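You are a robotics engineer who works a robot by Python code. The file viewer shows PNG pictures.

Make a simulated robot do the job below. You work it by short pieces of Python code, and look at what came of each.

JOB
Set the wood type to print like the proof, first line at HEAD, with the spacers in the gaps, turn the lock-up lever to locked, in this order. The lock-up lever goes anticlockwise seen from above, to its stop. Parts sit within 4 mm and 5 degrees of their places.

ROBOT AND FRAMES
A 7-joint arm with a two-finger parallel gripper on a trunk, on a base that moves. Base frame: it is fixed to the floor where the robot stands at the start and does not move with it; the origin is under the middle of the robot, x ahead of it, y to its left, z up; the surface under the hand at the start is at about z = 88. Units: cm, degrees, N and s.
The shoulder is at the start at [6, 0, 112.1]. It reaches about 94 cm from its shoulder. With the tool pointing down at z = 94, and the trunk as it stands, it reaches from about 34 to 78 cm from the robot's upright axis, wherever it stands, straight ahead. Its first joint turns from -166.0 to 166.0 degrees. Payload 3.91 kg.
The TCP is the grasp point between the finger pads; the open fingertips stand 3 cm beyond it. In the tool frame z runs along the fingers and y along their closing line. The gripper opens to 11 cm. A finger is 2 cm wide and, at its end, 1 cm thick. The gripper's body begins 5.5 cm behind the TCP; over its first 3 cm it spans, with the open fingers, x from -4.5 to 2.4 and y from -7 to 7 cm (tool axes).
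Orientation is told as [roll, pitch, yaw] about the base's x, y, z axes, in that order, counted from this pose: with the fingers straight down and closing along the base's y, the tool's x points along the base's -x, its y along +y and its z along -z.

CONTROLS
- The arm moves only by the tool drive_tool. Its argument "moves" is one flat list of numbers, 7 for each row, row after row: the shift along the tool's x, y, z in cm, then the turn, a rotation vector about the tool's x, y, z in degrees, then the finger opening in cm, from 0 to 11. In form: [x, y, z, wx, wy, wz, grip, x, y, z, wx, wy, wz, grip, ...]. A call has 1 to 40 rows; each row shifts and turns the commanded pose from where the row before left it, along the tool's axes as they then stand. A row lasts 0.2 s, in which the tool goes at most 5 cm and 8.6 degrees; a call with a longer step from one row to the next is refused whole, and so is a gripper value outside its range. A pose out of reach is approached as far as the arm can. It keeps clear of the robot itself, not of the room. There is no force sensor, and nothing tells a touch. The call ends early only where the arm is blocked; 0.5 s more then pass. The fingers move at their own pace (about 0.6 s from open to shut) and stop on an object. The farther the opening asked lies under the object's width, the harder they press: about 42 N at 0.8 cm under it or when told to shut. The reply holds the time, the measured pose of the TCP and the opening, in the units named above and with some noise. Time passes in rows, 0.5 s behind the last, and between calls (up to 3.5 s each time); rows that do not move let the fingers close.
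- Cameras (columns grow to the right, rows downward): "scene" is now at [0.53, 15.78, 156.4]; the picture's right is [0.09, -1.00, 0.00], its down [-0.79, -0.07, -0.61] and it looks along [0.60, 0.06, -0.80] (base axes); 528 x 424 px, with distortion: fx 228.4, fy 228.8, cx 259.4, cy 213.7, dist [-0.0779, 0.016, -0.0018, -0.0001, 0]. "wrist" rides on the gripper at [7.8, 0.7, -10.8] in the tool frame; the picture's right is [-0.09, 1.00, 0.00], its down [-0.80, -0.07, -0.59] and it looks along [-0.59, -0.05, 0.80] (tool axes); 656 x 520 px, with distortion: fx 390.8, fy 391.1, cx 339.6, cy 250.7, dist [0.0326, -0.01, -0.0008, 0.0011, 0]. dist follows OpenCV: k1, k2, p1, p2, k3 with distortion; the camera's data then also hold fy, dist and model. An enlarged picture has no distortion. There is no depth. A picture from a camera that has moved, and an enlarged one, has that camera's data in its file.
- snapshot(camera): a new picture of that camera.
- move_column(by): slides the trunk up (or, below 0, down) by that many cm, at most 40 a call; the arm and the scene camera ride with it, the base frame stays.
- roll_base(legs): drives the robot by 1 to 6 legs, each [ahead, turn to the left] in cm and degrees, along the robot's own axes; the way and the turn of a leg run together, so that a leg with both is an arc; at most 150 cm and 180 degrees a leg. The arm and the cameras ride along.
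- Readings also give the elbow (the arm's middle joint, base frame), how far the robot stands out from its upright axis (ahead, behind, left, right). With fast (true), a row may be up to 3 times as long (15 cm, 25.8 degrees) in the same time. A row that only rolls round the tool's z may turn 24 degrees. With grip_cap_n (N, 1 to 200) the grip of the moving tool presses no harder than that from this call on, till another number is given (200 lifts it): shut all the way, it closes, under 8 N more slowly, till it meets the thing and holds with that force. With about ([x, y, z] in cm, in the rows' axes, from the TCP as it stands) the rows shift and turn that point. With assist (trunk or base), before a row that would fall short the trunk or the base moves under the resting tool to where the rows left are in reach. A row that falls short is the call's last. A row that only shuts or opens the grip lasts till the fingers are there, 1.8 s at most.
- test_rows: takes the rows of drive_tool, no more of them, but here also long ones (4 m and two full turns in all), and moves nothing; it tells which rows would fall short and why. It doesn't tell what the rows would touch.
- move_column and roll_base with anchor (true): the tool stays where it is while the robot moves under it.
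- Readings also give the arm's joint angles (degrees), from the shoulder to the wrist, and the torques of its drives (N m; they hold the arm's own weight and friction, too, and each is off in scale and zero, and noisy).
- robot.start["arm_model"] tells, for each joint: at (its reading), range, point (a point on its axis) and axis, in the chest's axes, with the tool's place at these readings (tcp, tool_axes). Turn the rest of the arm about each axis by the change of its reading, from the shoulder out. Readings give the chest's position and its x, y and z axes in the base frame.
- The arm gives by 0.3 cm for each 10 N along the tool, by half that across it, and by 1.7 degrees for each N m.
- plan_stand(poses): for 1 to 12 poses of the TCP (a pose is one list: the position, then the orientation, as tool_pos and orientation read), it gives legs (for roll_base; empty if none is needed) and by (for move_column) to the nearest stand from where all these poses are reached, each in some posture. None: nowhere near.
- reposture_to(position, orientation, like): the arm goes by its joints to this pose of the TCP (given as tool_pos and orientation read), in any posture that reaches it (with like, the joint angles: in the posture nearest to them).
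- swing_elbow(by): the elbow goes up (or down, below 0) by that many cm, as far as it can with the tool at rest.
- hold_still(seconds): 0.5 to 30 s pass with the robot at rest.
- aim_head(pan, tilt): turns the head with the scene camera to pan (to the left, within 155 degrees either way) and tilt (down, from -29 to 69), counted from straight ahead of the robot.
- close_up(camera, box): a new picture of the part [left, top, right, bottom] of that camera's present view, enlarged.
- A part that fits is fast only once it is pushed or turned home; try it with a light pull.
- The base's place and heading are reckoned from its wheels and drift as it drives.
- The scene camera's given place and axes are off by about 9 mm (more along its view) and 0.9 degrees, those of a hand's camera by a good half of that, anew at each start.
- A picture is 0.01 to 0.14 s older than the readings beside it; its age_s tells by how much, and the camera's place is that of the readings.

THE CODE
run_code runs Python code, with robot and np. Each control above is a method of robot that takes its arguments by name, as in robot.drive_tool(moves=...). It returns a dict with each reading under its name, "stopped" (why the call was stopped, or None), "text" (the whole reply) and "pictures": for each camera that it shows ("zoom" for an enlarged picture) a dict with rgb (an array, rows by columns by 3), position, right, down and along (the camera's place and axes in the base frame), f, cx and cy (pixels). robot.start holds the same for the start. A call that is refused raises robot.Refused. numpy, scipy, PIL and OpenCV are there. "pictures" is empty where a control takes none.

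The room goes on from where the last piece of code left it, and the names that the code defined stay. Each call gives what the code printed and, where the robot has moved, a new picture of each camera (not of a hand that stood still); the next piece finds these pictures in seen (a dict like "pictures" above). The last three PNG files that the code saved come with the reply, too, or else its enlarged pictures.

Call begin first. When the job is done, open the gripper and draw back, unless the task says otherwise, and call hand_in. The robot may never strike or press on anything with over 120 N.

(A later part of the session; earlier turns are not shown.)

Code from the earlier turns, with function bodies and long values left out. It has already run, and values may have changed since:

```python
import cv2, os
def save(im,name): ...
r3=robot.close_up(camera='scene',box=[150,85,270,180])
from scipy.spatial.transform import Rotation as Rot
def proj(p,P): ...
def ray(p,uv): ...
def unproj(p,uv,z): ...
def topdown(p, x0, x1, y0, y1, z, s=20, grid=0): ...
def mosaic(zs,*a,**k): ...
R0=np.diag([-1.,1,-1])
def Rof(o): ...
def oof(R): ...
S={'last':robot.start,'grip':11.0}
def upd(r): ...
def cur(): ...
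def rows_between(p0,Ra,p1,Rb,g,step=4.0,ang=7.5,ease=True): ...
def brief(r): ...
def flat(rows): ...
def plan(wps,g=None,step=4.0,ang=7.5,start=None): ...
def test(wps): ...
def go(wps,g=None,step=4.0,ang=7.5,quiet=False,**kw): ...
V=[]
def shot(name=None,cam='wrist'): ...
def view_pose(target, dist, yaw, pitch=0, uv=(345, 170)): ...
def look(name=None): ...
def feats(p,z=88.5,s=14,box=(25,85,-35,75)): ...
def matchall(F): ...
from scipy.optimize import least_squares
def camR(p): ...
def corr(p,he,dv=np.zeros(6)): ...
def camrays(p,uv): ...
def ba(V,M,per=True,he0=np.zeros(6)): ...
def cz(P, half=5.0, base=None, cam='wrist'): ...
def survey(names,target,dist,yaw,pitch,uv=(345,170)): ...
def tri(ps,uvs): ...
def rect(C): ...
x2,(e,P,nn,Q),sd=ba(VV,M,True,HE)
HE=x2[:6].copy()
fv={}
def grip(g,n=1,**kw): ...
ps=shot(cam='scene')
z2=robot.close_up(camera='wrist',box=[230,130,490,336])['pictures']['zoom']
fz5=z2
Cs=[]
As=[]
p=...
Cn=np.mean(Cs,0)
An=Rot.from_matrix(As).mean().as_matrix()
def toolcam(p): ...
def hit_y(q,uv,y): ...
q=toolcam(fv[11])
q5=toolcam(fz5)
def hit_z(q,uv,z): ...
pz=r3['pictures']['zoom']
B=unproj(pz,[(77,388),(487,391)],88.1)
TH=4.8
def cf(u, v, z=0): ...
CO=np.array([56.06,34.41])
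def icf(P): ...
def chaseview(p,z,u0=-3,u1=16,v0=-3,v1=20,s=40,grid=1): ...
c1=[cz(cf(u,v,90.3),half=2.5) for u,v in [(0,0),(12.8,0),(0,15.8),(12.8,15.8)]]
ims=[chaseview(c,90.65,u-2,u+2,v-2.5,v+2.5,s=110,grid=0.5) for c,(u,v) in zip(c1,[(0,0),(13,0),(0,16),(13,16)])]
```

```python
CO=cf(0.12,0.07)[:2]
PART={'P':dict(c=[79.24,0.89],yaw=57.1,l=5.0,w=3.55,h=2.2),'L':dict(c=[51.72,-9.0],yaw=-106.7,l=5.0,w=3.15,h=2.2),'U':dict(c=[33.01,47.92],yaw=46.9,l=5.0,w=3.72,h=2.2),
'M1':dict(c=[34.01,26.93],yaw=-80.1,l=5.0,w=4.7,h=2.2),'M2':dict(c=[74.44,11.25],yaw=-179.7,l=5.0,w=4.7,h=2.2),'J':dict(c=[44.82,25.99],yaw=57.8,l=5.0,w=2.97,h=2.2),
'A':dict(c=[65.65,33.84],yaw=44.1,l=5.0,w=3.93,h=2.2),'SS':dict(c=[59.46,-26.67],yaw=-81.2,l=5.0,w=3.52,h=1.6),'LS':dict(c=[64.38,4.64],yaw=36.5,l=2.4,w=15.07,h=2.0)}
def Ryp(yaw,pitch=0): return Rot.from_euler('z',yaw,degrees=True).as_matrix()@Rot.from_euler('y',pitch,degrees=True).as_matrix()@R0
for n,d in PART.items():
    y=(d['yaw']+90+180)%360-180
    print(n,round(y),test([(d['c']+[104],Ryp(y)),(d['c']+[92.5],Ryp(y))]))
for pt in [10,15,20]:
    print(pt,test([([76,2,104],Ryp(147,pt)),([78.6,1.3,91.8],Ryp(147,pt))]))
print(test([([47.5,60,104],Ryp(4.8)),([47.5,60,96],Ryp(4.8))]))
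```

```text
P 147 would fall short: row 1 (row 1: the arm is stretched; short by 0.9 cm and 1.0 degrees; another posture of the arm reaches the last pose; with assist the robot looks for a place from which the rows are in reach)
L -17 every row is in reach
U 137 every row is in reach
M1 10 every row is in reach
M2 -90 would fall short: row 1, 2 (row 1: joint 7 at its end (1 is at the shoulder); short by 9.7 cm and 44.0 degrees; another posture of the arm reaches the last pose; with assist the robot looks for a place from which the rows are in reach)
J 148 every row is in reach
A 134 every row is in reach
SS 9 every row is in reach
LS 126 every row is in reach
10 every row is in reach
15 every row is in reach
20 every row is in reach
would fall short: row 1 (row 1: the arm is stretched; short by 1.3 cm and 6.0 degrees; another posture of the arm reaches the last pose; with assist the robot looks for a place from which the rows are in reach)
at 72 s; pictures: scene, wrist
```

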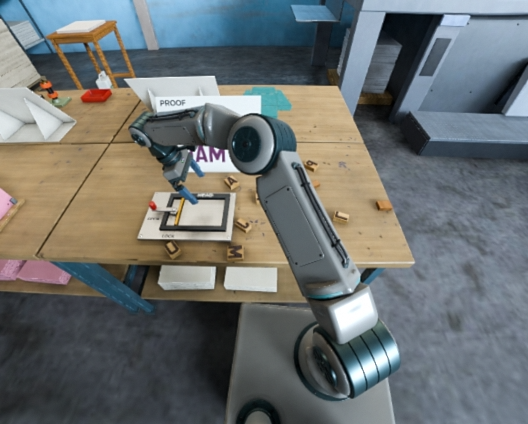

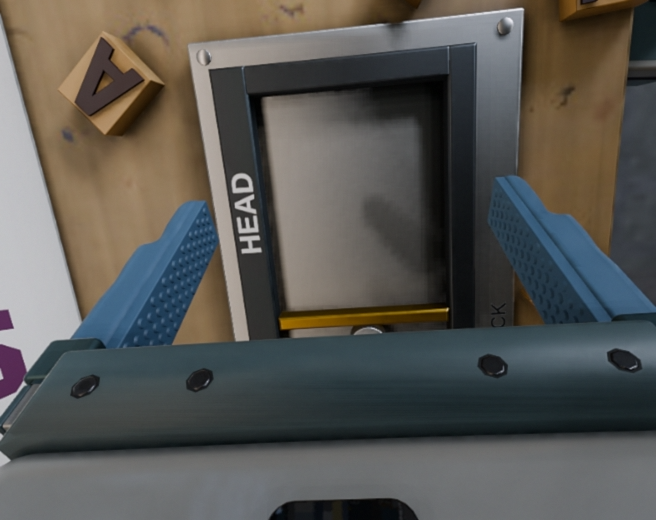

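```python
from scipy.ndimage import map_coordinates, gaussian_filter
from scipy.optimize import minimize
TZ=88.05; BED=89.25; TOP=90.65
def corners(c,yaw,l,w,z):
    a=np.array([np.cos(np.radians(yaw)),np.sin(np.radians(yaw))]); b=np.array([-a[1],a[0]])
    return np.array([[*(np.array(c)+a*i*l/2+b*j*w/2),z] for i,j in [(-1,1),(1,1),(1,-1),(-1,-1)]])
def drawbox(im,p,c,yaw,l,w,z,h=None,col=(0,255,0)):
    C=proj(p,corners(c,yaw,l,w,z))
    def dash(a,b):
        n=max(2,int(np.linalg.norm(b-a)/9))
        for t in np.linspace(0,1,n): 
            q=a+(b-a)*t; cv2.circle(im,(int(round(q[0])),int(round(q[1]))),1,col,-1)
    for i in range(4): dash(C[i],C[(i+1)%4])
    if h:
        D=proj(p,corners(c,yaw,l,w,z-h))
        for i in range(4): cv2.circle(im,(int(round(D[i,0])),int(round(D[i,1]))),3,(255,0,0),1)
    return im
def bright(im,g=0.7): return (255*(im/255.)**g).astype(np.uint8)
def glyphfit(p,c,yaw,l,w,zf,s=60,marg=0.45):
    # bounding box of dark glyph in the face plane, in the block's own axes
    a=np.array([np.cos(np.radians(yaw)),np.sin(np.radians(yaw))]); b=np.array([-a[1],a[0]])
    A=np.arange(-l/2-marg,l/2+marg,1/s);B=np.arange(-w/2-marg,w/2+marg,1/s)
    AA,BB=np.meshgrid(A,B,indexing='ij')
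    def samp(z):
        P=np.concatenate([np.array(c)+AA[...,None]*a+BB[...,None]*b,np.full(AA.shape+(1,),z)],-1)
        uv=proj(p,P).astype(np.float32)
        return cv2.remap(np.ascontiguousarray(p['rgb']),uv[...,0],uv[...,1],cv2.INTER_LINEAR).astype(float)+1
    def dark(im):
        r,g,bl=im.transpose(2,0,1)
        return (bl/r>0.62)&(bl/r<1.35)&(g/r<1.02)&(g/bl<1.08)&(r<130)
    m=dark(samp(zf))&dark(samp(zf-0.2))   # face top only: seen dark at both heights
    return m,A,B,a,b
def edgefit(p,c,yaw,l,w,z,rng=0.5,skip=0.0,edges=(0,1,2,3)):
    im=np.log(gaussian_filter(p['rgb'].astype(float),(1.2,1.2,0))+12)
    def prof(c,yaw,rng):
        C=corners(c,yaw,l,w,z); out=[]
        offs=np.arange(-rng,rng+1e-6,0.01)
        for i in range(4):
            a,b=C[i],C[(i+1)%4]; t=np.linspace(0.06,0.94,40)
            if skip and i in (1,3): t=t[np.abs(t-0.5)*w>skip]
            d=(b-a)/np.linalg.norm(b-a); n=np.array([-d[1],d[0],0])
            if n@((a+b)/2-C.mean(0))<0: n=-n
            P=a+(b-a)*t[:,None,None]+n*offs[None,:,None]
            uv=proj(p,P)
            val=np.stack([map_coordinates(im[...,k],[uv[...,1],uv[...,0]],order=1,mode='nearest') for k in range(3)],-1)
            g=np.linalg.norm(np.gradient(val,axis=1),axis=-1)
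            out.append(np.minimum(g,0.03).mean(0))
        return offs,out
    best=None
    for dy in np.arange(-3,3.01,0.25):
        offs,o=prof(c,yaw+dy,rng)
        sb=o[0]*(0 in edges)+o[2][::-1]*(2 in edges); sa=o[1]*(1 in edges)+o[3][::-1]*(3 in edges)
        sb=gaussian_filter(sb,1.5);sa=gaussian_filter(sa,1.5)
        sc=sb.max()*l+sa.max()*w
        if best is None or sc>best[0]: best=(sc,dy,offs[sa.argmax()],offs[sb.argmax()])
    _,dy,da,db=best; y=yaw+dy
    a=np.array([np.cos(np.radians(y)),np.sin(np.radians(y))]); b=np.array([-a[1],a[0]])
    return np.array(c)+a*da+b*db,y
def tip2tcp(tip,R): return np.array(tip,float)-3*R[:,2]
d=PART['P']; R=Ryp(147.1,12)
go([([55,25,108],Ryp(110,12)),([70,5,106],R),(tip2tcp(d['c']+[94],R),R)],g=7.0)
look(); z=cz(d['c']+[89.8],half=4.2)
c,y=edgefit(z,d['c'],d['yaw'],d['l'],d['w'],TZ+2.2,rng=0.25); print(c,y)
save(drawbox(bright(z['rgb']),z,c,y,d['l'],d['w'],TZ+2.2,2.2),'a.png')
```

```text
t 75.9 pos [78.94, 1.14, 97.16] ori [0.0, 12.0, 147.1] w 7.01 stop None q [14.2, 69.5, 47.9, 48.6, -56.0, 69.4, -123.3] chest z 112.08
[79.27228485  0.70169788] 56.85
at 76 s; pictures: scene, wrist, a.png
```

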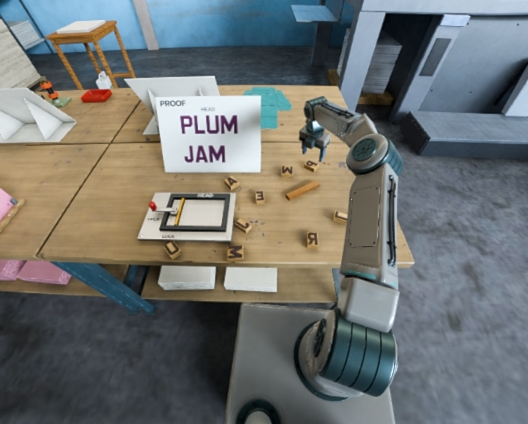

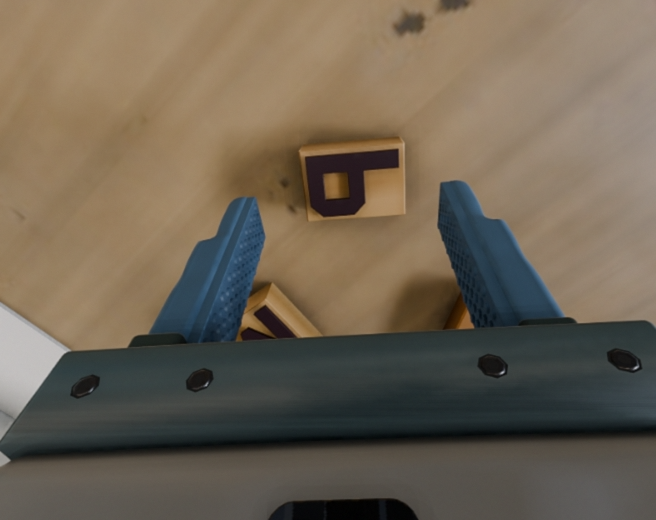

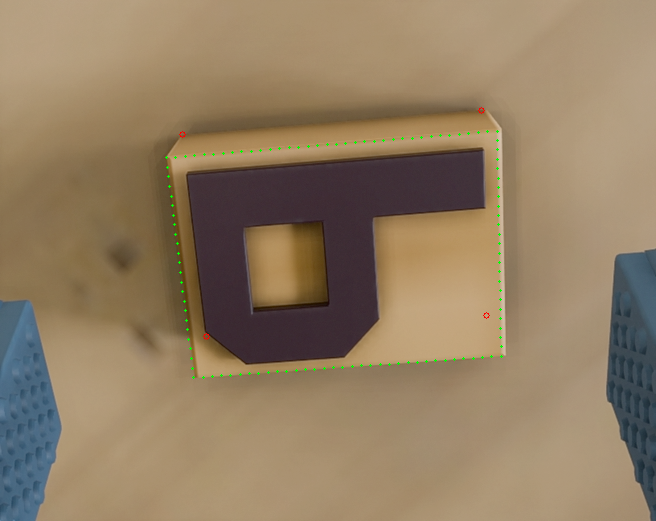

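```python
R=Ryp(y+90,12)
go([(tip2tcp([*c,91.5],R),R),(tip2tcp([*c,88.9],R),R)],step=2.0)
r=grip(0.0,grip_cap_n=20); brief(r)
look()
p,_=cur(); go([(p+[-0.5,0,4],None)],step=2)
zP=look()
```

```text
t 78.0 pos [78.4, 1.25, 91.58] ori [0.0, 12.1, 147.0] w 7.01 stop None q [15.3, 73.2, 48.0, 52.0, -59.8, 64.6, -119.9] chest z 112.2
t 81.6 pos [78.35, 1.27, 91.7] ori [-0.2, 11.9, 147.0] w 0.01 stop None q [15.4, 73.1, 48.1, 51.9, -59.5, 64.6, -120.2] chest z 112.2
t 83.3 pos [77.96, 1.13, 95.63] ori [-0.2, 11.9, 147.0] w 0.01 stop None q [16.2, 69.3, 48.7, 53.5, -57.7, 66.9, -120.5] chest z 112.2
at 84 s; pictures: scene, wrist
```

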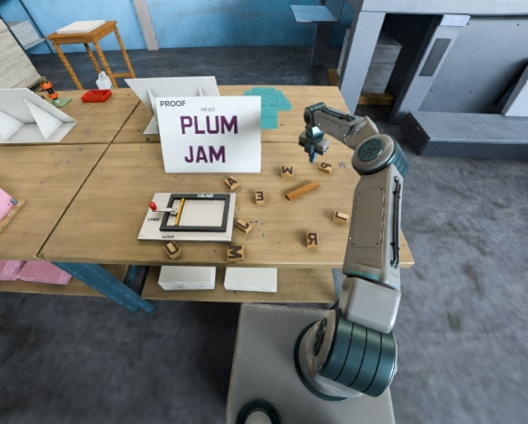

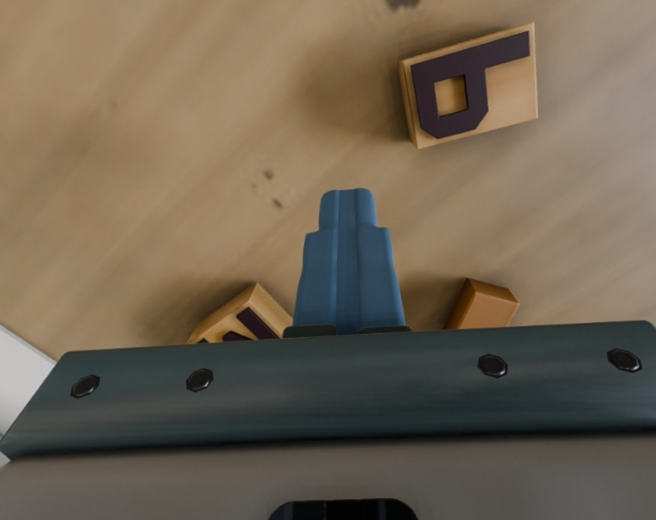

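```python
save(V[-2]['rgb'],'a.png')
print(r['text'])
q=corr(V[-1],HE)
C=unproj(q,[(538,118),(418,149),(401,60),(535,22)],TZ+2.2); print(C.round(2),rect(C))
```

```text
t: 81.6
tool_pos: [78.35, 1.27, 91.7]
orientation: [-0.2, 11.9, 147.0]
width: 0.01
joint angles: [15.4, 73.1, 48.1, 51.9, -59.5, 64.6, -120.2]
joint torques: [0.61, -25.74, 4.85, -6.53, -0.03, 0.05, -0.15]
elbow: [42.72, -7.06, 120.85]
joints allow a turn about the tool's z of: [330.0, -50.0]
trunk travel left (down, up): [-56.6, 4.4]
robot x, y, heading: [-0.02, 0.08, -0.1]
stands out: [84.8, 25.0, 25.8, 25.8]
chest position: [0.14, -0.06, 112.2]
chest axes: [[1.0, 0.0, -0.0002], [0.0, 1.0, -0.0002], [0.0002, 0.0002, 1.0]]
head pan, tilt: [5.4, 52.7]
[[76.16 -7.13 90.25]
 [78.14 -2.53 90.25]
 [81.48 -3.89 90.25]
 [79.41 -8.57 90.25]] {'c': array([78.8 , -5.53]), 'yaw': np.float64(66.7), 'h': np.float64(5.07), 'w': np.float64(3.58)}
at 84 s; pictures: a.png
```

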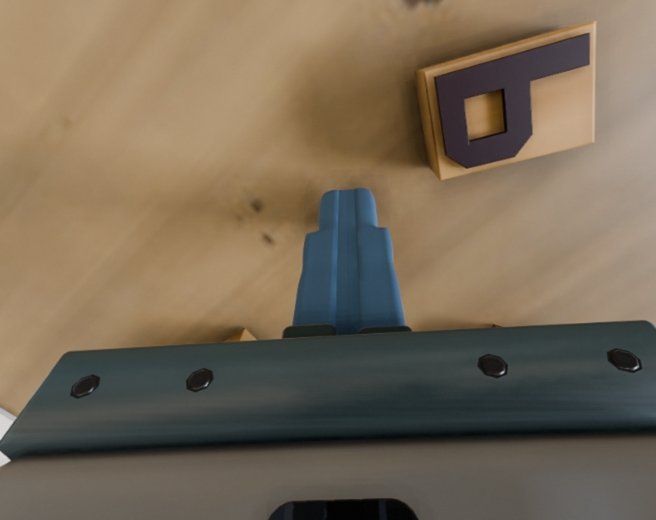

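```python
PART['P'].update(c=[78.8,-5.53],yaw=66.7)
def avgpose(n=4):
    ps=[];Rs=[]
    for i in range(n):
        r=upd(robot.hold_still(seconds=0.5)); ps.append(r['tool_pos']); Rs.append(Rof(r['orientation']))
    p=np.mean(ps,0); R=Rot.from_matrix(Rs).mean().as_matrix()
    S['last']=dict(S['last']); S['last']['tool_pos']=p.round(3); S['last']['orientation']=oof(R).round(3)
    return p,R,np.std(ps,0)
p,_=cur(); go([(p+[-4,0,8],None)],g=0.0,quiet=True)
d=PART['L']; R=Ryp(d['yaw']+90)
go([([65,-5,106],Ryp(70,0)),(d['c']+[103],R),(d['c']+[96],R)],g=6.6)
print(avgpose(6)); p,_=cur(); print(S['last']['orientation'])
shot(); z=cz(d['c']+[89.8],half=4.2)
c,y=edgefit(z,d['c'],d['yaw'],d['l'],d['w'],TZ+2.2,rng=0.25); print(c,y)
save(drawbox(bright(z['rgb']),z,c,y,d['l'],d['w'],TZ+2.2,2.2),'a.png')
```

```text
t 91.0 pos [51.63, -8.97, 96.23] ori [-0.1, 0.1, -16.7] w 6.59 stop None q [30.3, 33.0, 23.9, 112.9, -20.9, 38.4, 23.6] chest z 112.05
(array([51.63      , -8.98833333, 96.27      ]), array([[-9.57821036e-01,  2.87360520e-01, -1.67171477e-03],
       [ 2.87360082e-01,  9.57822495e-01,  5.01538467e-04],
       [ 1.74532837e-03,  5.42101086e-20, -9.99998477e-01]]), array([0.        , 0.00372678, 0.        ]))
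[  0.    0.1 -16.7]
[51.76214529 -8.92912141] -106.7
at 94 s; pictures: scene, wrist, a.png
```

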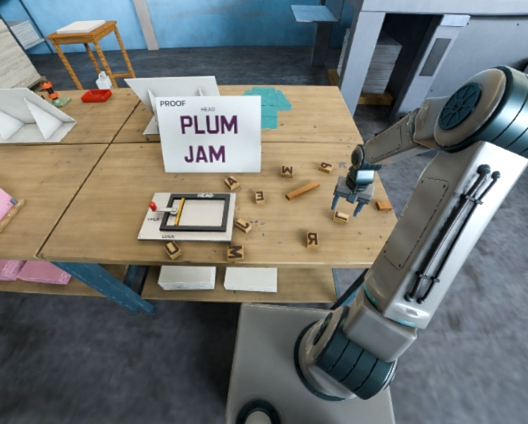

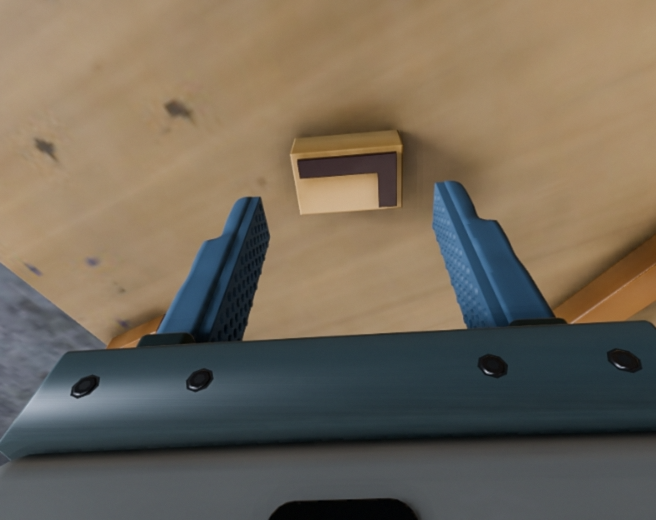

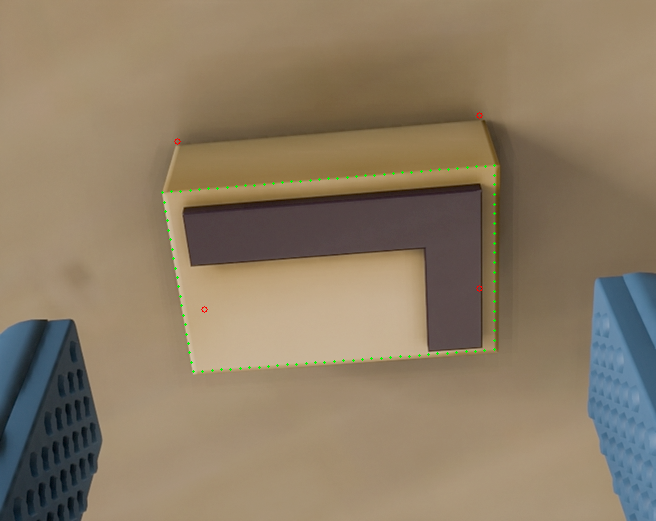

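```python
def settle(P,R,tol=0.06,atol=0.25,n=4,quiet=True):
    for i in range(n):
        upd(robot.hold_still(seconds=0.5)); p,Rc=cur()
        e=np.array(P)-p; a=np.degrees(Rot.from_matrix(R@Rc.T).as_rotvec())
        if not quiet: print('  err',e.round(2),a.round(2))
        if np.abs(e).max()<tol and np.abs(a).max()<atol: return True
        go([(P,R)],quiet=True)
    upd(robot.hold_still(seconds=0.5)); return False
R=Ryp(y+90)
go([([*c,92.3],R)],step=2.0); settle([*c,92.0],R,quiet=False); brief(S['last'])
ims=[]
def handzoom(): 
    return robot.close_up(camera='wrist',box=[235,110,475,300])['pictures']['zoom']
for g in [5.4,5.0,4.7]:
    r=grip(g,3); print(g,r['width'],r['tool_pos']); ims.append(handzoom()['rgb'])
save(bright(np.hstack(ims)),'a.png')
```

```text
t 95.0 pos [51.68, -8.93, 92.36] ori [-0.1, 0.1, -16.7] w 6.59 stop None q [27.6, 37.5, 21.0, 113.2, -23.3, 33.5, 25.7] chest z 112.05
  err [ 0.08  0.   -0.39] [-0.03 -0.1  -0.  ]
  err [ 0.17 -0.08  0.27] [-0.03 -0.1  -0.  ]
  err [-0.18  0.15 -0.22] [-0.03 -0.1  -0.  ]
  err [-0.02 -0.27  0.15] [ 0.02  0.41 -0.  ]
t 99.7 pos [51.69, -8.91, 91.9] ori [-0.1, 0.1, -16.7] w 6.59 stop None q [27.4, 37.9, 20.6, 113.1, -23.4, 33.1, 25.8] chest z 112.05
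5.4 5.42 [51.81, -8.97, 92.0]
5.0 5.06 [51.82, -9.01, 92.0]
4.7 4.99 [51.82, -9.01, 92.0]
at 103 s; pictures: scene, wrist, a.png
```

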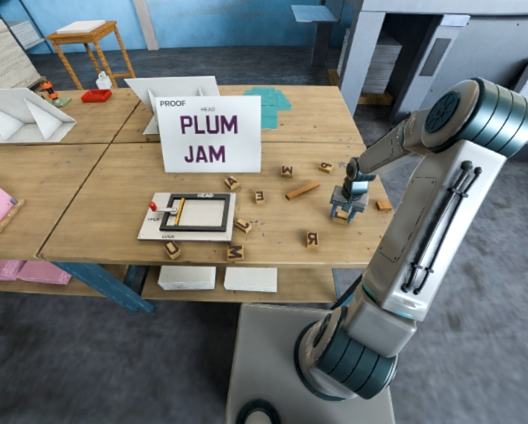

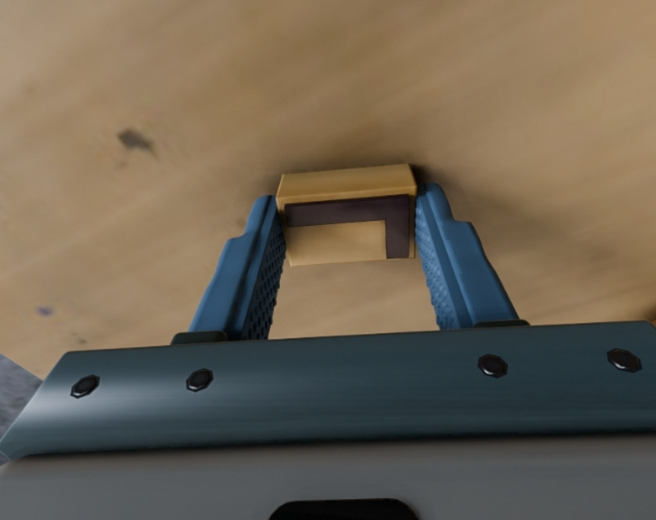

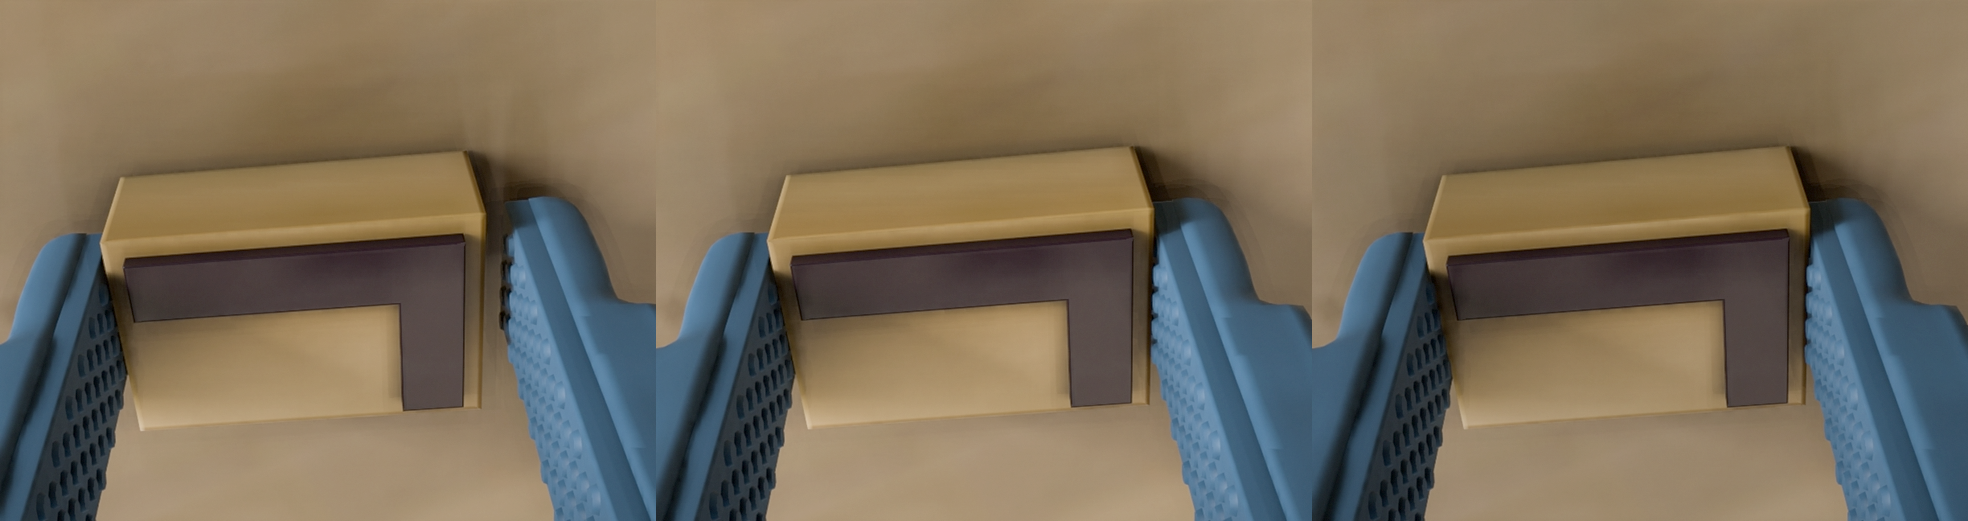

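```python
def rel(dw,rv=(0,0,0),n=1,pad=0):
    _,R=cur(); d=R.T@np.array(dw,float)/n; w=R.T@np.array(rv,float)/n
    r=upd(robot.drive_tool(moves=flat([[*d,*w,S['grip']]]*n+[[0,0,0,0,0,0,S['grip']]]*pad))); return r
p0,_=cur(); cmd=p0.copy()
def step(dw,n=1,pad=0):
    global cmd
    r=rel(dw,n=n,pad=pad); cmd=cmd+np.array(dw)
    e1=np.array(r['tool_pos'])-cmd
    r=upd(robot.hold_still(seconds=0.5)); e2=np.array(r['tool_pos'])-cmd
    r=upd(robot.hold_still(seconds=2)); e3=np.array(r['tool_pos'])-cmd
    print(dw,e1.round(2),e2.round(2),e3.round(2),r['orientation'],r['width'],r['t'])
step([0,0,3],n=3); step([0,0,0]); step([0,0,0],pad=5); step([0,0,-0.3]);step([0,0,-0.3]);step([0,0,0.1]);step([0,0,0.1]);step([0.2,0,0]);step([0.2,0,0]);step([-0.2,0,0]);step([0,0.2,0]);step([0,0.2,0]);step([0,-0.2,0]);step([0,0,0],pad=5)
```

```text
[0, 0, 3] [-0.02  0.12  0.11] [-0.03  0.12  0.1 ] [-0.03  0.12  0.1 ] [-0.1, 0.1, -16.7] 4.99 106.5
[0, 0, 0] [-0.03  0.12  0.1 ] [-0.03  0.12  0.1 ] [-0.03  0.12  0.1 ] [-0.1, 0.1, -16.7] 4.99 109.2
[0, 0, 0] [-0.03  0.12  0.1 ] [-0.03  0.12  0.1 ] [-0.03  0.12  0.1 ] [-0.1, 0.1, -16.7] 4.99 113.0
[0, 0, -0.3] [ 0.    0.   -0.11] [ 0.03 -0.01 -0.12] [ 0.02  0.   -0.12] [-0.1, 0.1, -16.7] 4.99 116.2
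[0, 0, -0.3] [-0.21 -0.03  0.11] [-0.22 -0.03  0.1 ] [-0.22 -0.03  0.1 ] [-0.1, 0.1, -16.7] 4.99 119.2
[0, 0, 0.1] [-0.17 -0.05  0.01] [-0.17 -0.05  0.03] [-0.17 -0.05  0.03] [-0.1, 0.1, -16.7] 4.99 122.2
[0, 0, 0.1] [-0.12  0.17  0.08] [-0.12  0.15  0.08] [-0.12  0.15  0.08] [-0.1, 0.1, -16.7] 4.99 125.3
[0.2, 0, 0] [-0.12  0.13 -0.11] [-0.12  0.13 -0.12] [-0.13  0.13 -0.12] [-0.1, 0.1, -16.7] 4.99 128.3
[0.2, 0, 0] [ 0.03  0.05 -0.11] [-0.    0.07 -0.1 ] [-0.    0.07 -0.1 ] [-0.1, 0.1, -16.7] 4.99 131.2
[-0.2, 0, 0] [-0.04  0.19  0.08] [-0.01  0.18  0.07] [-0.01  0.18  0.07] [-0.1, 0.1, -16.7] 4.99 134.3
[0, 0.2, 0] [-0.1   0.11  0.  ] [-0.11  0.08  0.  ] [-0.11  0.08  0.  ] [-0.1, 0.1, -16.7] 4.99 137.2
[0, 0.2, 0] [ 0.    0.13 -0.05] [-0.01  0.11 -0.05] [-0.01  0.11 -0.05] [-0.1, 0.1, -16.7] 4.99 140.2
[0, -0.2, 0] [-0.09  0.14 -0.01] [-0.09  0.15 -0.02] [-0.09  0.15 -0.02] [-0.1, 0.1, -16.7] 4.99 143.2
[0, 0, 0] [-0.09  0.15 -0.02] [-0.09  0.15 -0.02] [-0.09  0.15 -0.02] [-0.1, 0.1, -16.7] 4.99 147.0
at 147 s; pictures: scene, wrist
```

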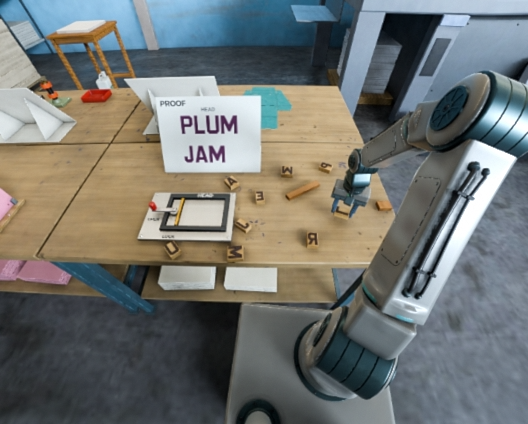

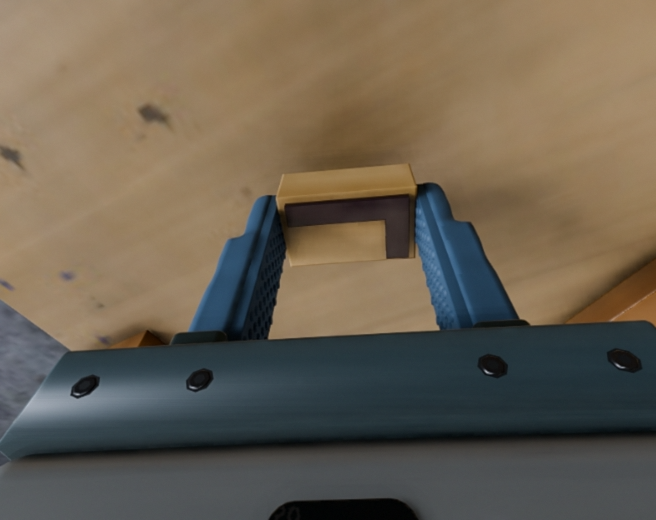

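```python
def topimg(p,ref,box,z,s=40):
    q=dict(ref); q['rgb']=p['rgb']; 
    return cv2.cvtColor(topdown(q,*box,z,s=s),cv2.COLOR_RGB2GRAY).astype(np.float32)
def zoomfix(): 
    return dict(robot.close_up(camera='wrist',box=[40,0,240,158])['pictures']['zoom'])
z0=zoomfix(); ref=corr(z0,HE)
ctr=unproj(ref,[(328,290)],TZ)[0]; box=(ctr[0]-3,ctr[0]+3,ctr[1]-3.5,ctr[1]+3.5)
I0=topimg(z0,ref,box,TZ)
hp=lambda I: gaussian_filter(I,2)-gaussian_filter(I,25)
tot=np.zeros(3); p00,_=cur()
for dw in [(0.2,0,0),(0.1,0,0),(-0.1,0,0),(0,0.1,0),(0,0.1,0),(0,-0.3,0),(-0.4,0,0),(0.2,0.1,0)]:
    rel(dw); tot+=dw; upd(robot.hold_still(seconds=0.5)); z=zoomfix()
    I=topimg(z,ref,box,TZ); W=np.eye(2,3,dtype=np.float32); W[0,2]=tot[1]*40;W[1,2]=tot[0]*40
    cc,W=cv2.findTransformECC(hp(I0),hp(I),W,cv2.MOTION_TRANSLATION,(3,100,1e-6))
    print('cmd',tot[:2].round(2),'seen',(np.array([W[1,2],W[0,2]])/40).round(2),'read',(cur()[0]-p00).round(2),'cam',(z['position']-z0['position']).round(2),round(cc,3))
save(bright(z['rgb']),'a.png')
```

```text
cmd [0.2 0. ] seen [0.   0.01] read [ 0.17  0.04 -0.04] cam [ 0.23  0.08 -0.01] 0.986
cmd [0.3 0. ] seen [0.01 0.  ] read [ 0.51 -0.12 -0.03] cam [0.35 0.08 0.02] 0.973
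cmd [0.2 0. ] seen [0.01 0.  ] read [ 0.27 -0.2  -0.13] cam [ 0.24  0.06 -0.14] 0.984
cmd [0.2 0.1] seen [0.   0.01] read [ 0.24  0.08 -0.04] cam [0.2  0.25 0.02] 0.991
cmd [0.2 0.2] seen [0.   0.01] read [ 0.19  0.24 -0.17] cam [ 0.17  0.22 -0.03] 0.982
cmd [ 0.2 -0.1] seen [ 0.   -0.01] read [ 0.22 -0.12  0.11] cam [ 0.21 -0.07  0.09] 0.986
cmd [-0.2 -0.1] seen [-0.01 -0.  ] read [-0.32 -0.29 -0.01] cam [-0.24 -0.07 -0.1 ] 0.977
cmd [0. 0.] seen [-0.   -0.01] read [-0.11 -0.26 -0.07] cam [-0.03  0.01 -0.12] 0.994
at 155 s; pictures: scene, wrist, a.png
```

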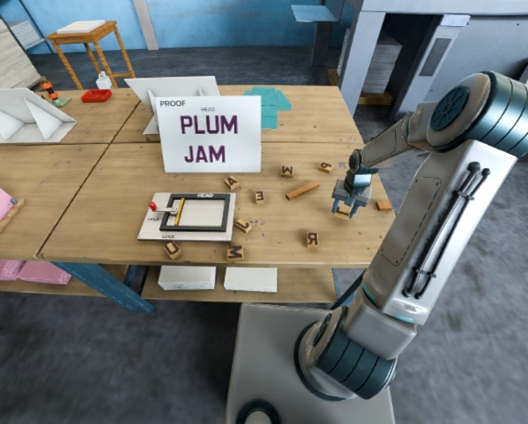

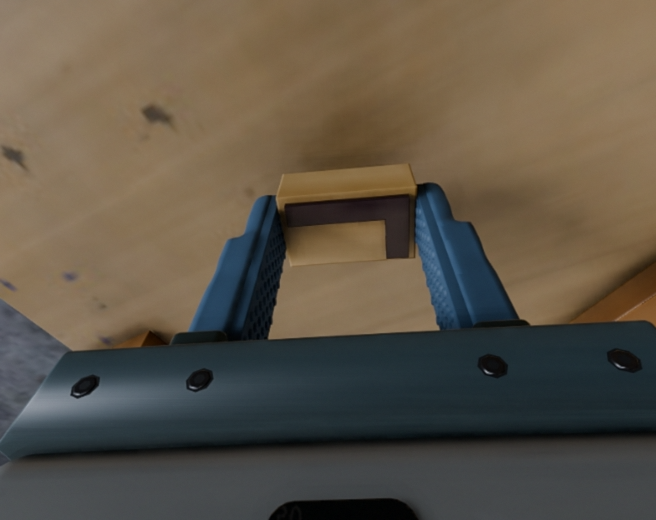

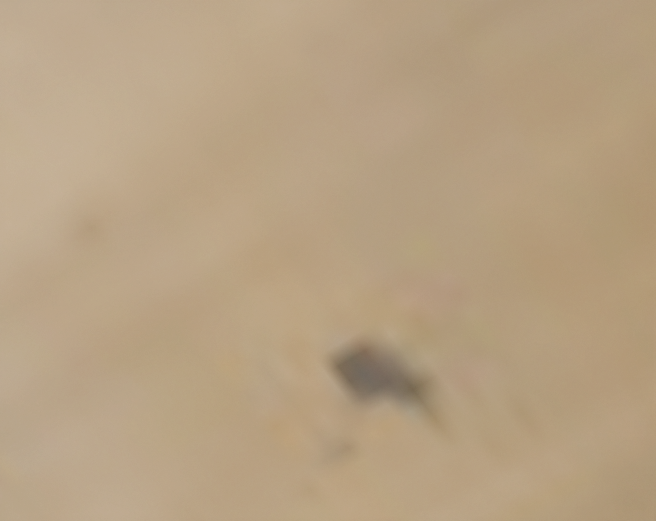

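```python
from scipy.ndimage import label
def stain(z):
    g=gaussian_filter(z['rgb'][...,0].astype(float),3); m=np.maximum(np.median(g)*0.8-g,0)
    ys,xs=np.indices(g.shape); return np.array([(m*xs).sum(),(m*ys).sum()])/m.sum()
z0=zoomfix(); ref=corr(z0,HE); s0=unproj(ref,stain(z0),TZ)[0]
tot=np.zeros(3); p00,_=cur()
for dw in [(0.2,0,0),(0.1,0,0),(-0.1,0,0),(0,0.1,0),(0,0.1,0),(0,-0.3,0),(-0.4,0,0),(0.05,0,0),(0.05,0,0),(0.1,0.1,0)]:
    rel(dw); tot+=dw; upd(robot.hold_still(seconds=0.5)); z=zoomfix()
    print('cmd',tot[:2].round(2),'seen',(s0-unproj(ref,stain(z),TZ)[0])[:2].round(3),'read',(cur()[0]-p00).round(2),'cam',(z['position']-z0['position']).round(2))
```

```text
cmd [0.2 0. ] seen [0.165 0.079] read [0.25 0.12 0.01] cam [ 0.2  -0.02  0.07]
cmd [0.3 0. ] seen [0.26 0.2 ] read [ 0.28  0.19 -0.05] cam [ 0.33 -0.01 -0.15]
cmd [0.2 0. ] seen [0.178 0.144] read [0.27 0.19 0.19] cam [0.17 0.09 0.26]
cmd [0.2 0.1] seen [0.175 0.145] read [0.26 0.19 0.18] cam [0.17 0.09 0.26]
cmd [0.2 0.2] seen [0.2   0.238] read [0.31 0.22 0.19] cam [0.21 0.14 0.31]
cmd [ 0.2 -0.1] seen [ 0.217 -0.162] read [0.28 0.05 0.24] cam [ 0.24 -0.15  0.24]
cmd [-0.2 -0.1] seen [-0.19  -0.085] read [-0.19 -0.11  0.18] cam [-0.2  -0.05  0.21]
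cmd [-0.15 -0.1 ] seen [-0.2   -0.016] read [-0.03  0.    0.08] cam [-0.2  -0.02  0.14]
cmd [-0.1 -0.1] seen [-0.131 -0.093] read [-0.01  0.1   0.21] cam [-0.11 -0.11  0.22]
cmd [0. 0.] seen [0.06  0.035] read [0.1  0.16 0.06] cam [ 0.07 -0.03  0.27]
at 166 s; pictures: scene, wrist, 290_zoom.png, 293_zoom.png, 296_zoom.png
```

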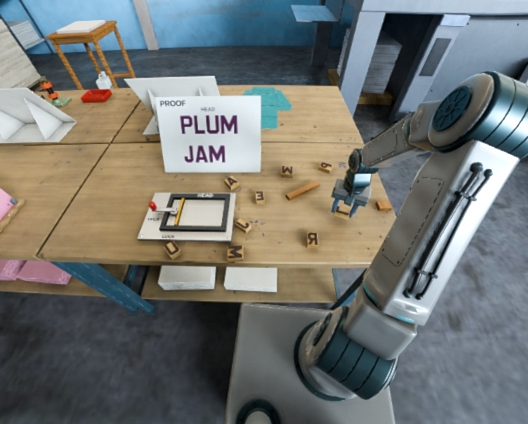

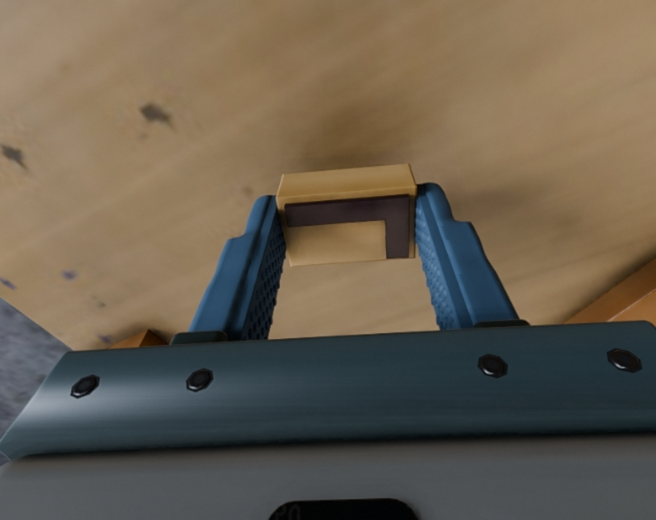

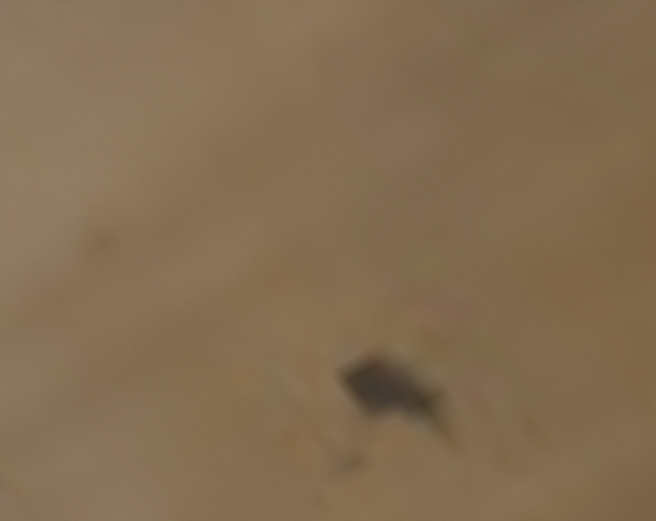

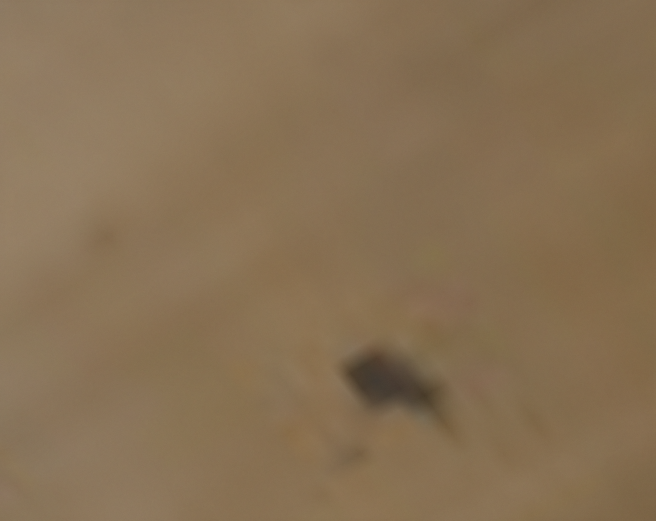

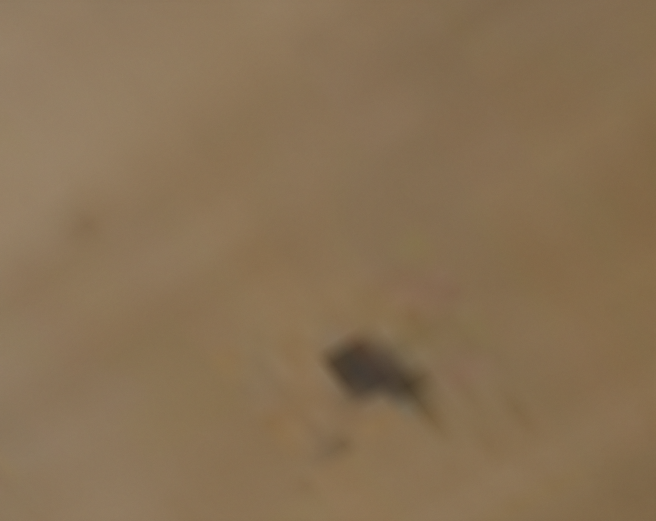

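```python
S['cmd']=[p00+np.array([0.08,0.13,0.1]),Rof([-0.05,0.1,-16.7])]
def cur(): return S['cmd'][0].copy(),S['cmd'][1].copy()
def meas(): r=S['last']; return np.array(r['tool_pos'],float),Rof(r['orientation'])
def send(rows,alpha=0.25,**kw):
    for i in range(0,len(rows),40):
        ch=rows[i:i+40]
        r=upd(robot.drive_tool(moves=flat(ch),**kw))
        p,R=cur()
        for w in ch:
            p=p+R@np.array(w[:3]); R=R@Rot.from_rotvec(np.radians(w[3:6])).as_matrix()
        S['cmd']=[p,R]
        pm,Rm=meas(); e=pm-p; a=Rot.from_matrix(Rm@R.T).as_rotvec()
        if r['stopped'] or np.linalg.norm(e)>0.8:
            print('!! stopped/deviation',r['stopped'],e.round(2),np.degrees(a).round(1))
            if r['stopped']:
                S['cmd']=[pm,Rm]; raise RuntimeError(r['text'])
    if alpha:
        S['cmd']=[p+alpha*e,Rot.from_rotvec(alpha*a).as_matrix()@R]
    S['err']=(e,np.degrees(a))
    return r
def go(wps,g=None,step=4.0,ang=7.5,quiet=False,alpha=0.25,pad=1,**kw):
    rows=plan(wps,g,step,ang)
    if g is not None: S['grip']=g
    rows+=[[0,0,0,0,0,0,S['grip']]]*pad
    r=send(rows,alpha,**kw)
    if not quiet: print('pos',r['tool_pos'],'ori',r['orientation'],'w',r['width'],'err',S['err'][0].round(2),S['err'][1].round(1),'q',r['joint angles'])
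    return r
def grip(g,n=3,**kw):
    S['grip']=g; r=send([[0,0,0,0,0,0,g]]*n,alpha=0,**kw); return r['width']
def mv(dw,dyaw=0,step=1.0,**kw):
    p,R=cur(); return go([(p+np.array(dw,float),Rot.from_euler('z',dyaw,degrees=True).as_matrix()@R)],step=step,**kw)
def toz(z,step=1.0,**kw):
    p,R=cur(); return go([([p[0],p[1],z],None)],step=step,**kw)
toz(92.05,alpha=0); print(grip(5.6)); toz(92.55)
ims=[handzoom()['rgb']]
print(grip(5.1),grip(4.7)); ims.append(handzoom()['rgb'])
toz(95); print(S['last']['width']); ims.append(handzoom()['rgb'])
save(bright(np.hstack(ims)),'a.png')
```

```text
pos [51.96, -8.67, 92.09] ori [0.0, 0.1, -16.7] w 4.99 err [0.06 0.12 0.04] [ 0. -0. -0.] q [27.6, 37.9, 21.1, 112.8, -23.6, 33.6, 26.0]
5.61
pos [51.89, -8.83, 92.68] ori [-0.1, 0.1, -16.7] w 5.61 err [-0.01 -0.04  0.13] [-0.  0.  0.] q [27.8, 37.3, 21.4, 112.8, -23.2, 34.2, 25.8]
5.13 4.99
pos [51.99, -8.67, 95.05] ori [-0.1, 0.1, -16.7] w 4.99 err [0.09 0.13 0.05] [-0.  0.  0.] q [28.8, 34.8, 22.7, 112.3, -21.5, 37.1, 24.3]
4.99
at 172 s; pictures: scene, wrist, a.png
```

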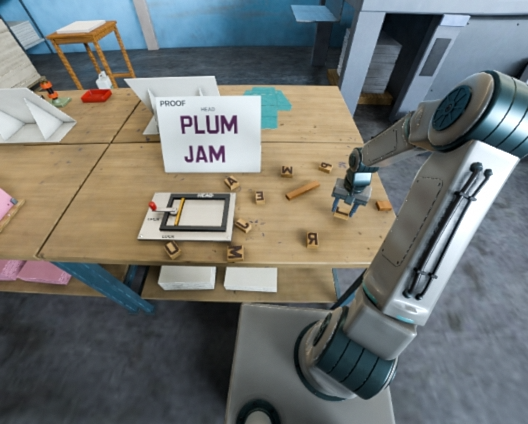

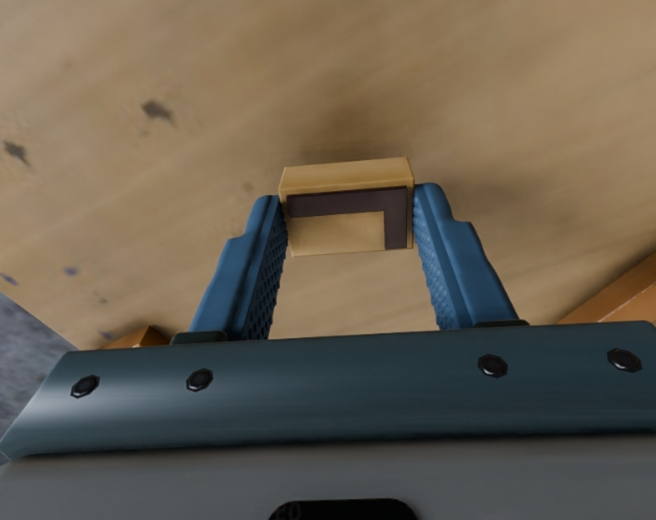

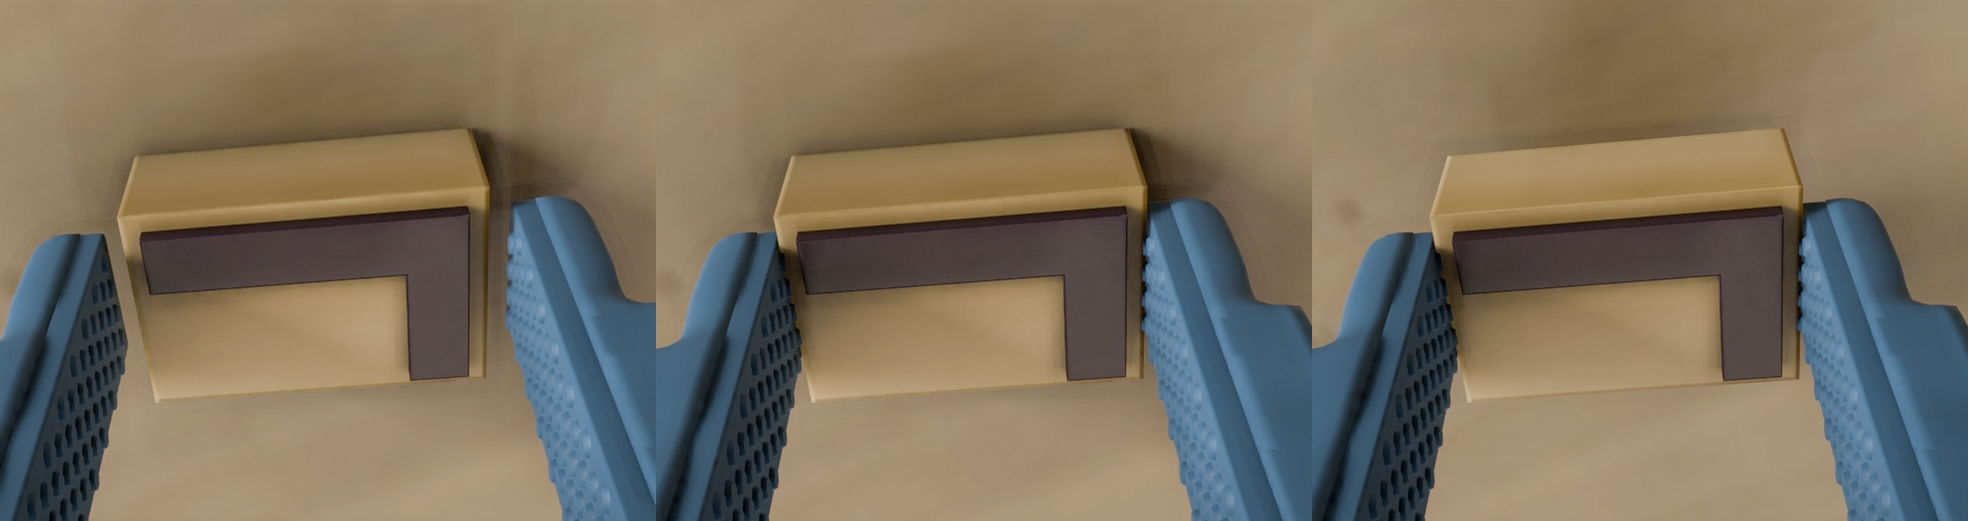

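```python
zh=handzoom(); qt=toolcam(zh)
obs=np.array([(119,215),(490,185),(156,401),(486,378),(135,157),(472,128)],float)
def model(x):
    cx,cy,cz_,w,h,yaw,l=x
    P=np.array([(w/2,-l/2,0),(w/2,l/2,0),(-w/2,-l/2,0),(-w/2,l/2,0),(w/2,-l/2,h),(w/2,l/2,h)])
    return Rot.from_euler('z',yaw,degrees=True).apply(P)+[cx,cy,cz_]
for l in [4.95,5.0,5.05]:
    s=least_squares(lambda x:(proj(qt,model([*x,l]))-obs).ravel(),[0,0,2.3,3.15,2.2,0]); print(l,s.x.round(2),np.abs(s.fun).max().round(1))
toz(92.58,alpha=0); print(grip(5.6)); toz(97,step=2)
PART['L'].update(c=list(cur()[0][:2]))
d=PART['P']; R=Ryp(d['yaw']+90,10)
print(test([([62,-5,104],Ryp(70,0)),([74,-4,102],R),(tip2tcp(d['c']+[93],R),R),(tip2tcp(d['c']+[89],R),R)]))
```

```text
4.95 [ 0.1   0.09  2.17  3.14  1.86 -0.18] 0.8
5.0 [ 0.02  0.08  2.3   3.17  1.88 -0.18] 0.8
5.05 [-0.06  0.08  2.43  3.2   1.9  -0.18] 0.8
pos [51.96, -8.71, 92.62] ori [-0.1, 0.1, -16.7] w 4.99 err [0.04 0.06 0.04] [-0.  0.  0.] q [27.4, 37.3, 21.0, 112.7, -22.9, 34.1, 25.5]
5.55
pos [51.92, -8.68, 96.89] ori [-0.1, 0.0, -16.7] w 5.55 err [-0.    0.09 -0.11] [-0.1 -0.1  0. ] q [29.4, 32.3, 23.4, 112.4, -19.7, 39.2, 22.9]
every row is in reach
at 175 s; pictures: scene, wrist, 308_zoom.png
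```

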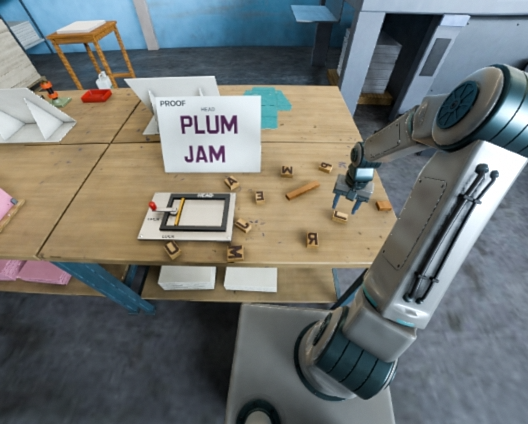

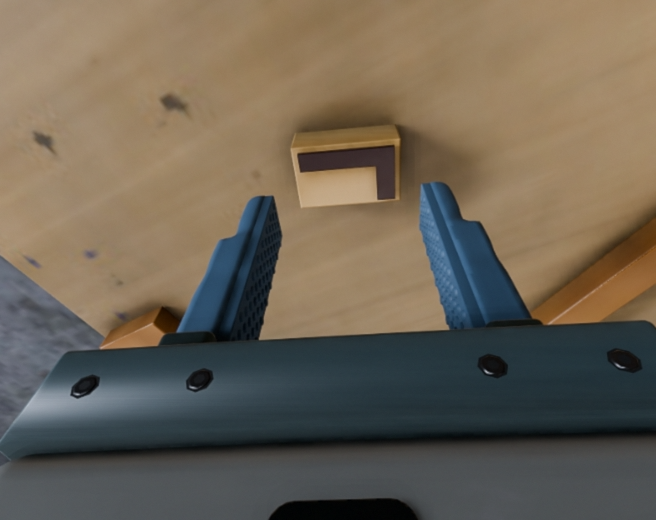

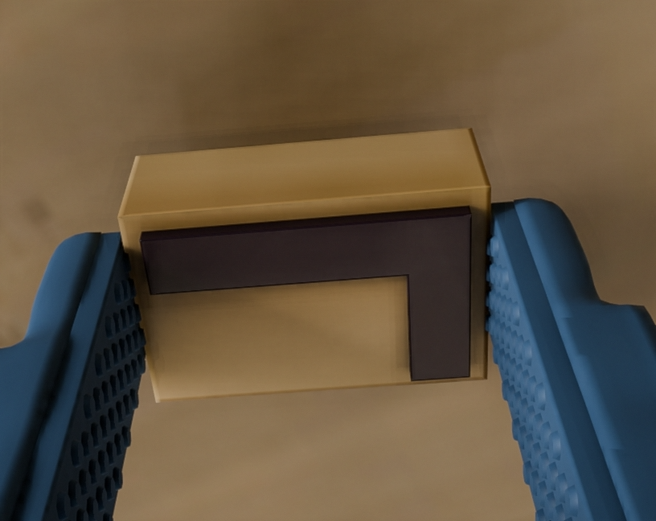

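```python
TZ=88.08;BED=89.3;TOP=90.72;BH=2.15
def locate(n,rng=0.3,zt=None,name='a',half=None):
    d=PART[n]; zt=TZ+(BH if d['h']>2.1 else d['h']) if zt is None else zt
    upd(robot.hold_still(seconds=0.5)); shot(); z=cz(list(d['c'])+[zt-0.4],half=half or max(4.2,d['w']*0.65))
    c,y=edgefit(z,d['c'],d['yaw'],d['l'],d['w'],zt,rng=rng); print(n,'was',np.round(d['c'],2),d['yaw'],'now',c.round(2),y)
    im=drawbox(bright(z['rgb']),z,c,y,d['l'],d['w'],zt,zt-TZ)
    if name: save(im,name+'.png')
    S['z']=z; return c,y,im
d=PART['P']
go([([58,-6,104],Ryp(20,0)),([66,-5,104],Ryp(90,5)),([74,-4,102],R),(tip2tcp(d['c']+[93],R),R)],g=6.4)
c,y,_=locate('P')
```

```text
pos [78.44, -5.48, 95.91] ori [0.2, 9.8, 156.4] w 6.35 err [ 0.12 -0.16 -0.04] [-0.1  0.3 -0.3] q [21.8, 71.6, 52.2, 49.4, -57.4, 69.1, -138.0]
P was [78.8  -5.53] 66.7 now [78.8  -5.65] 66.7
at 182 s; pictures: scene, wrist, a.png
```

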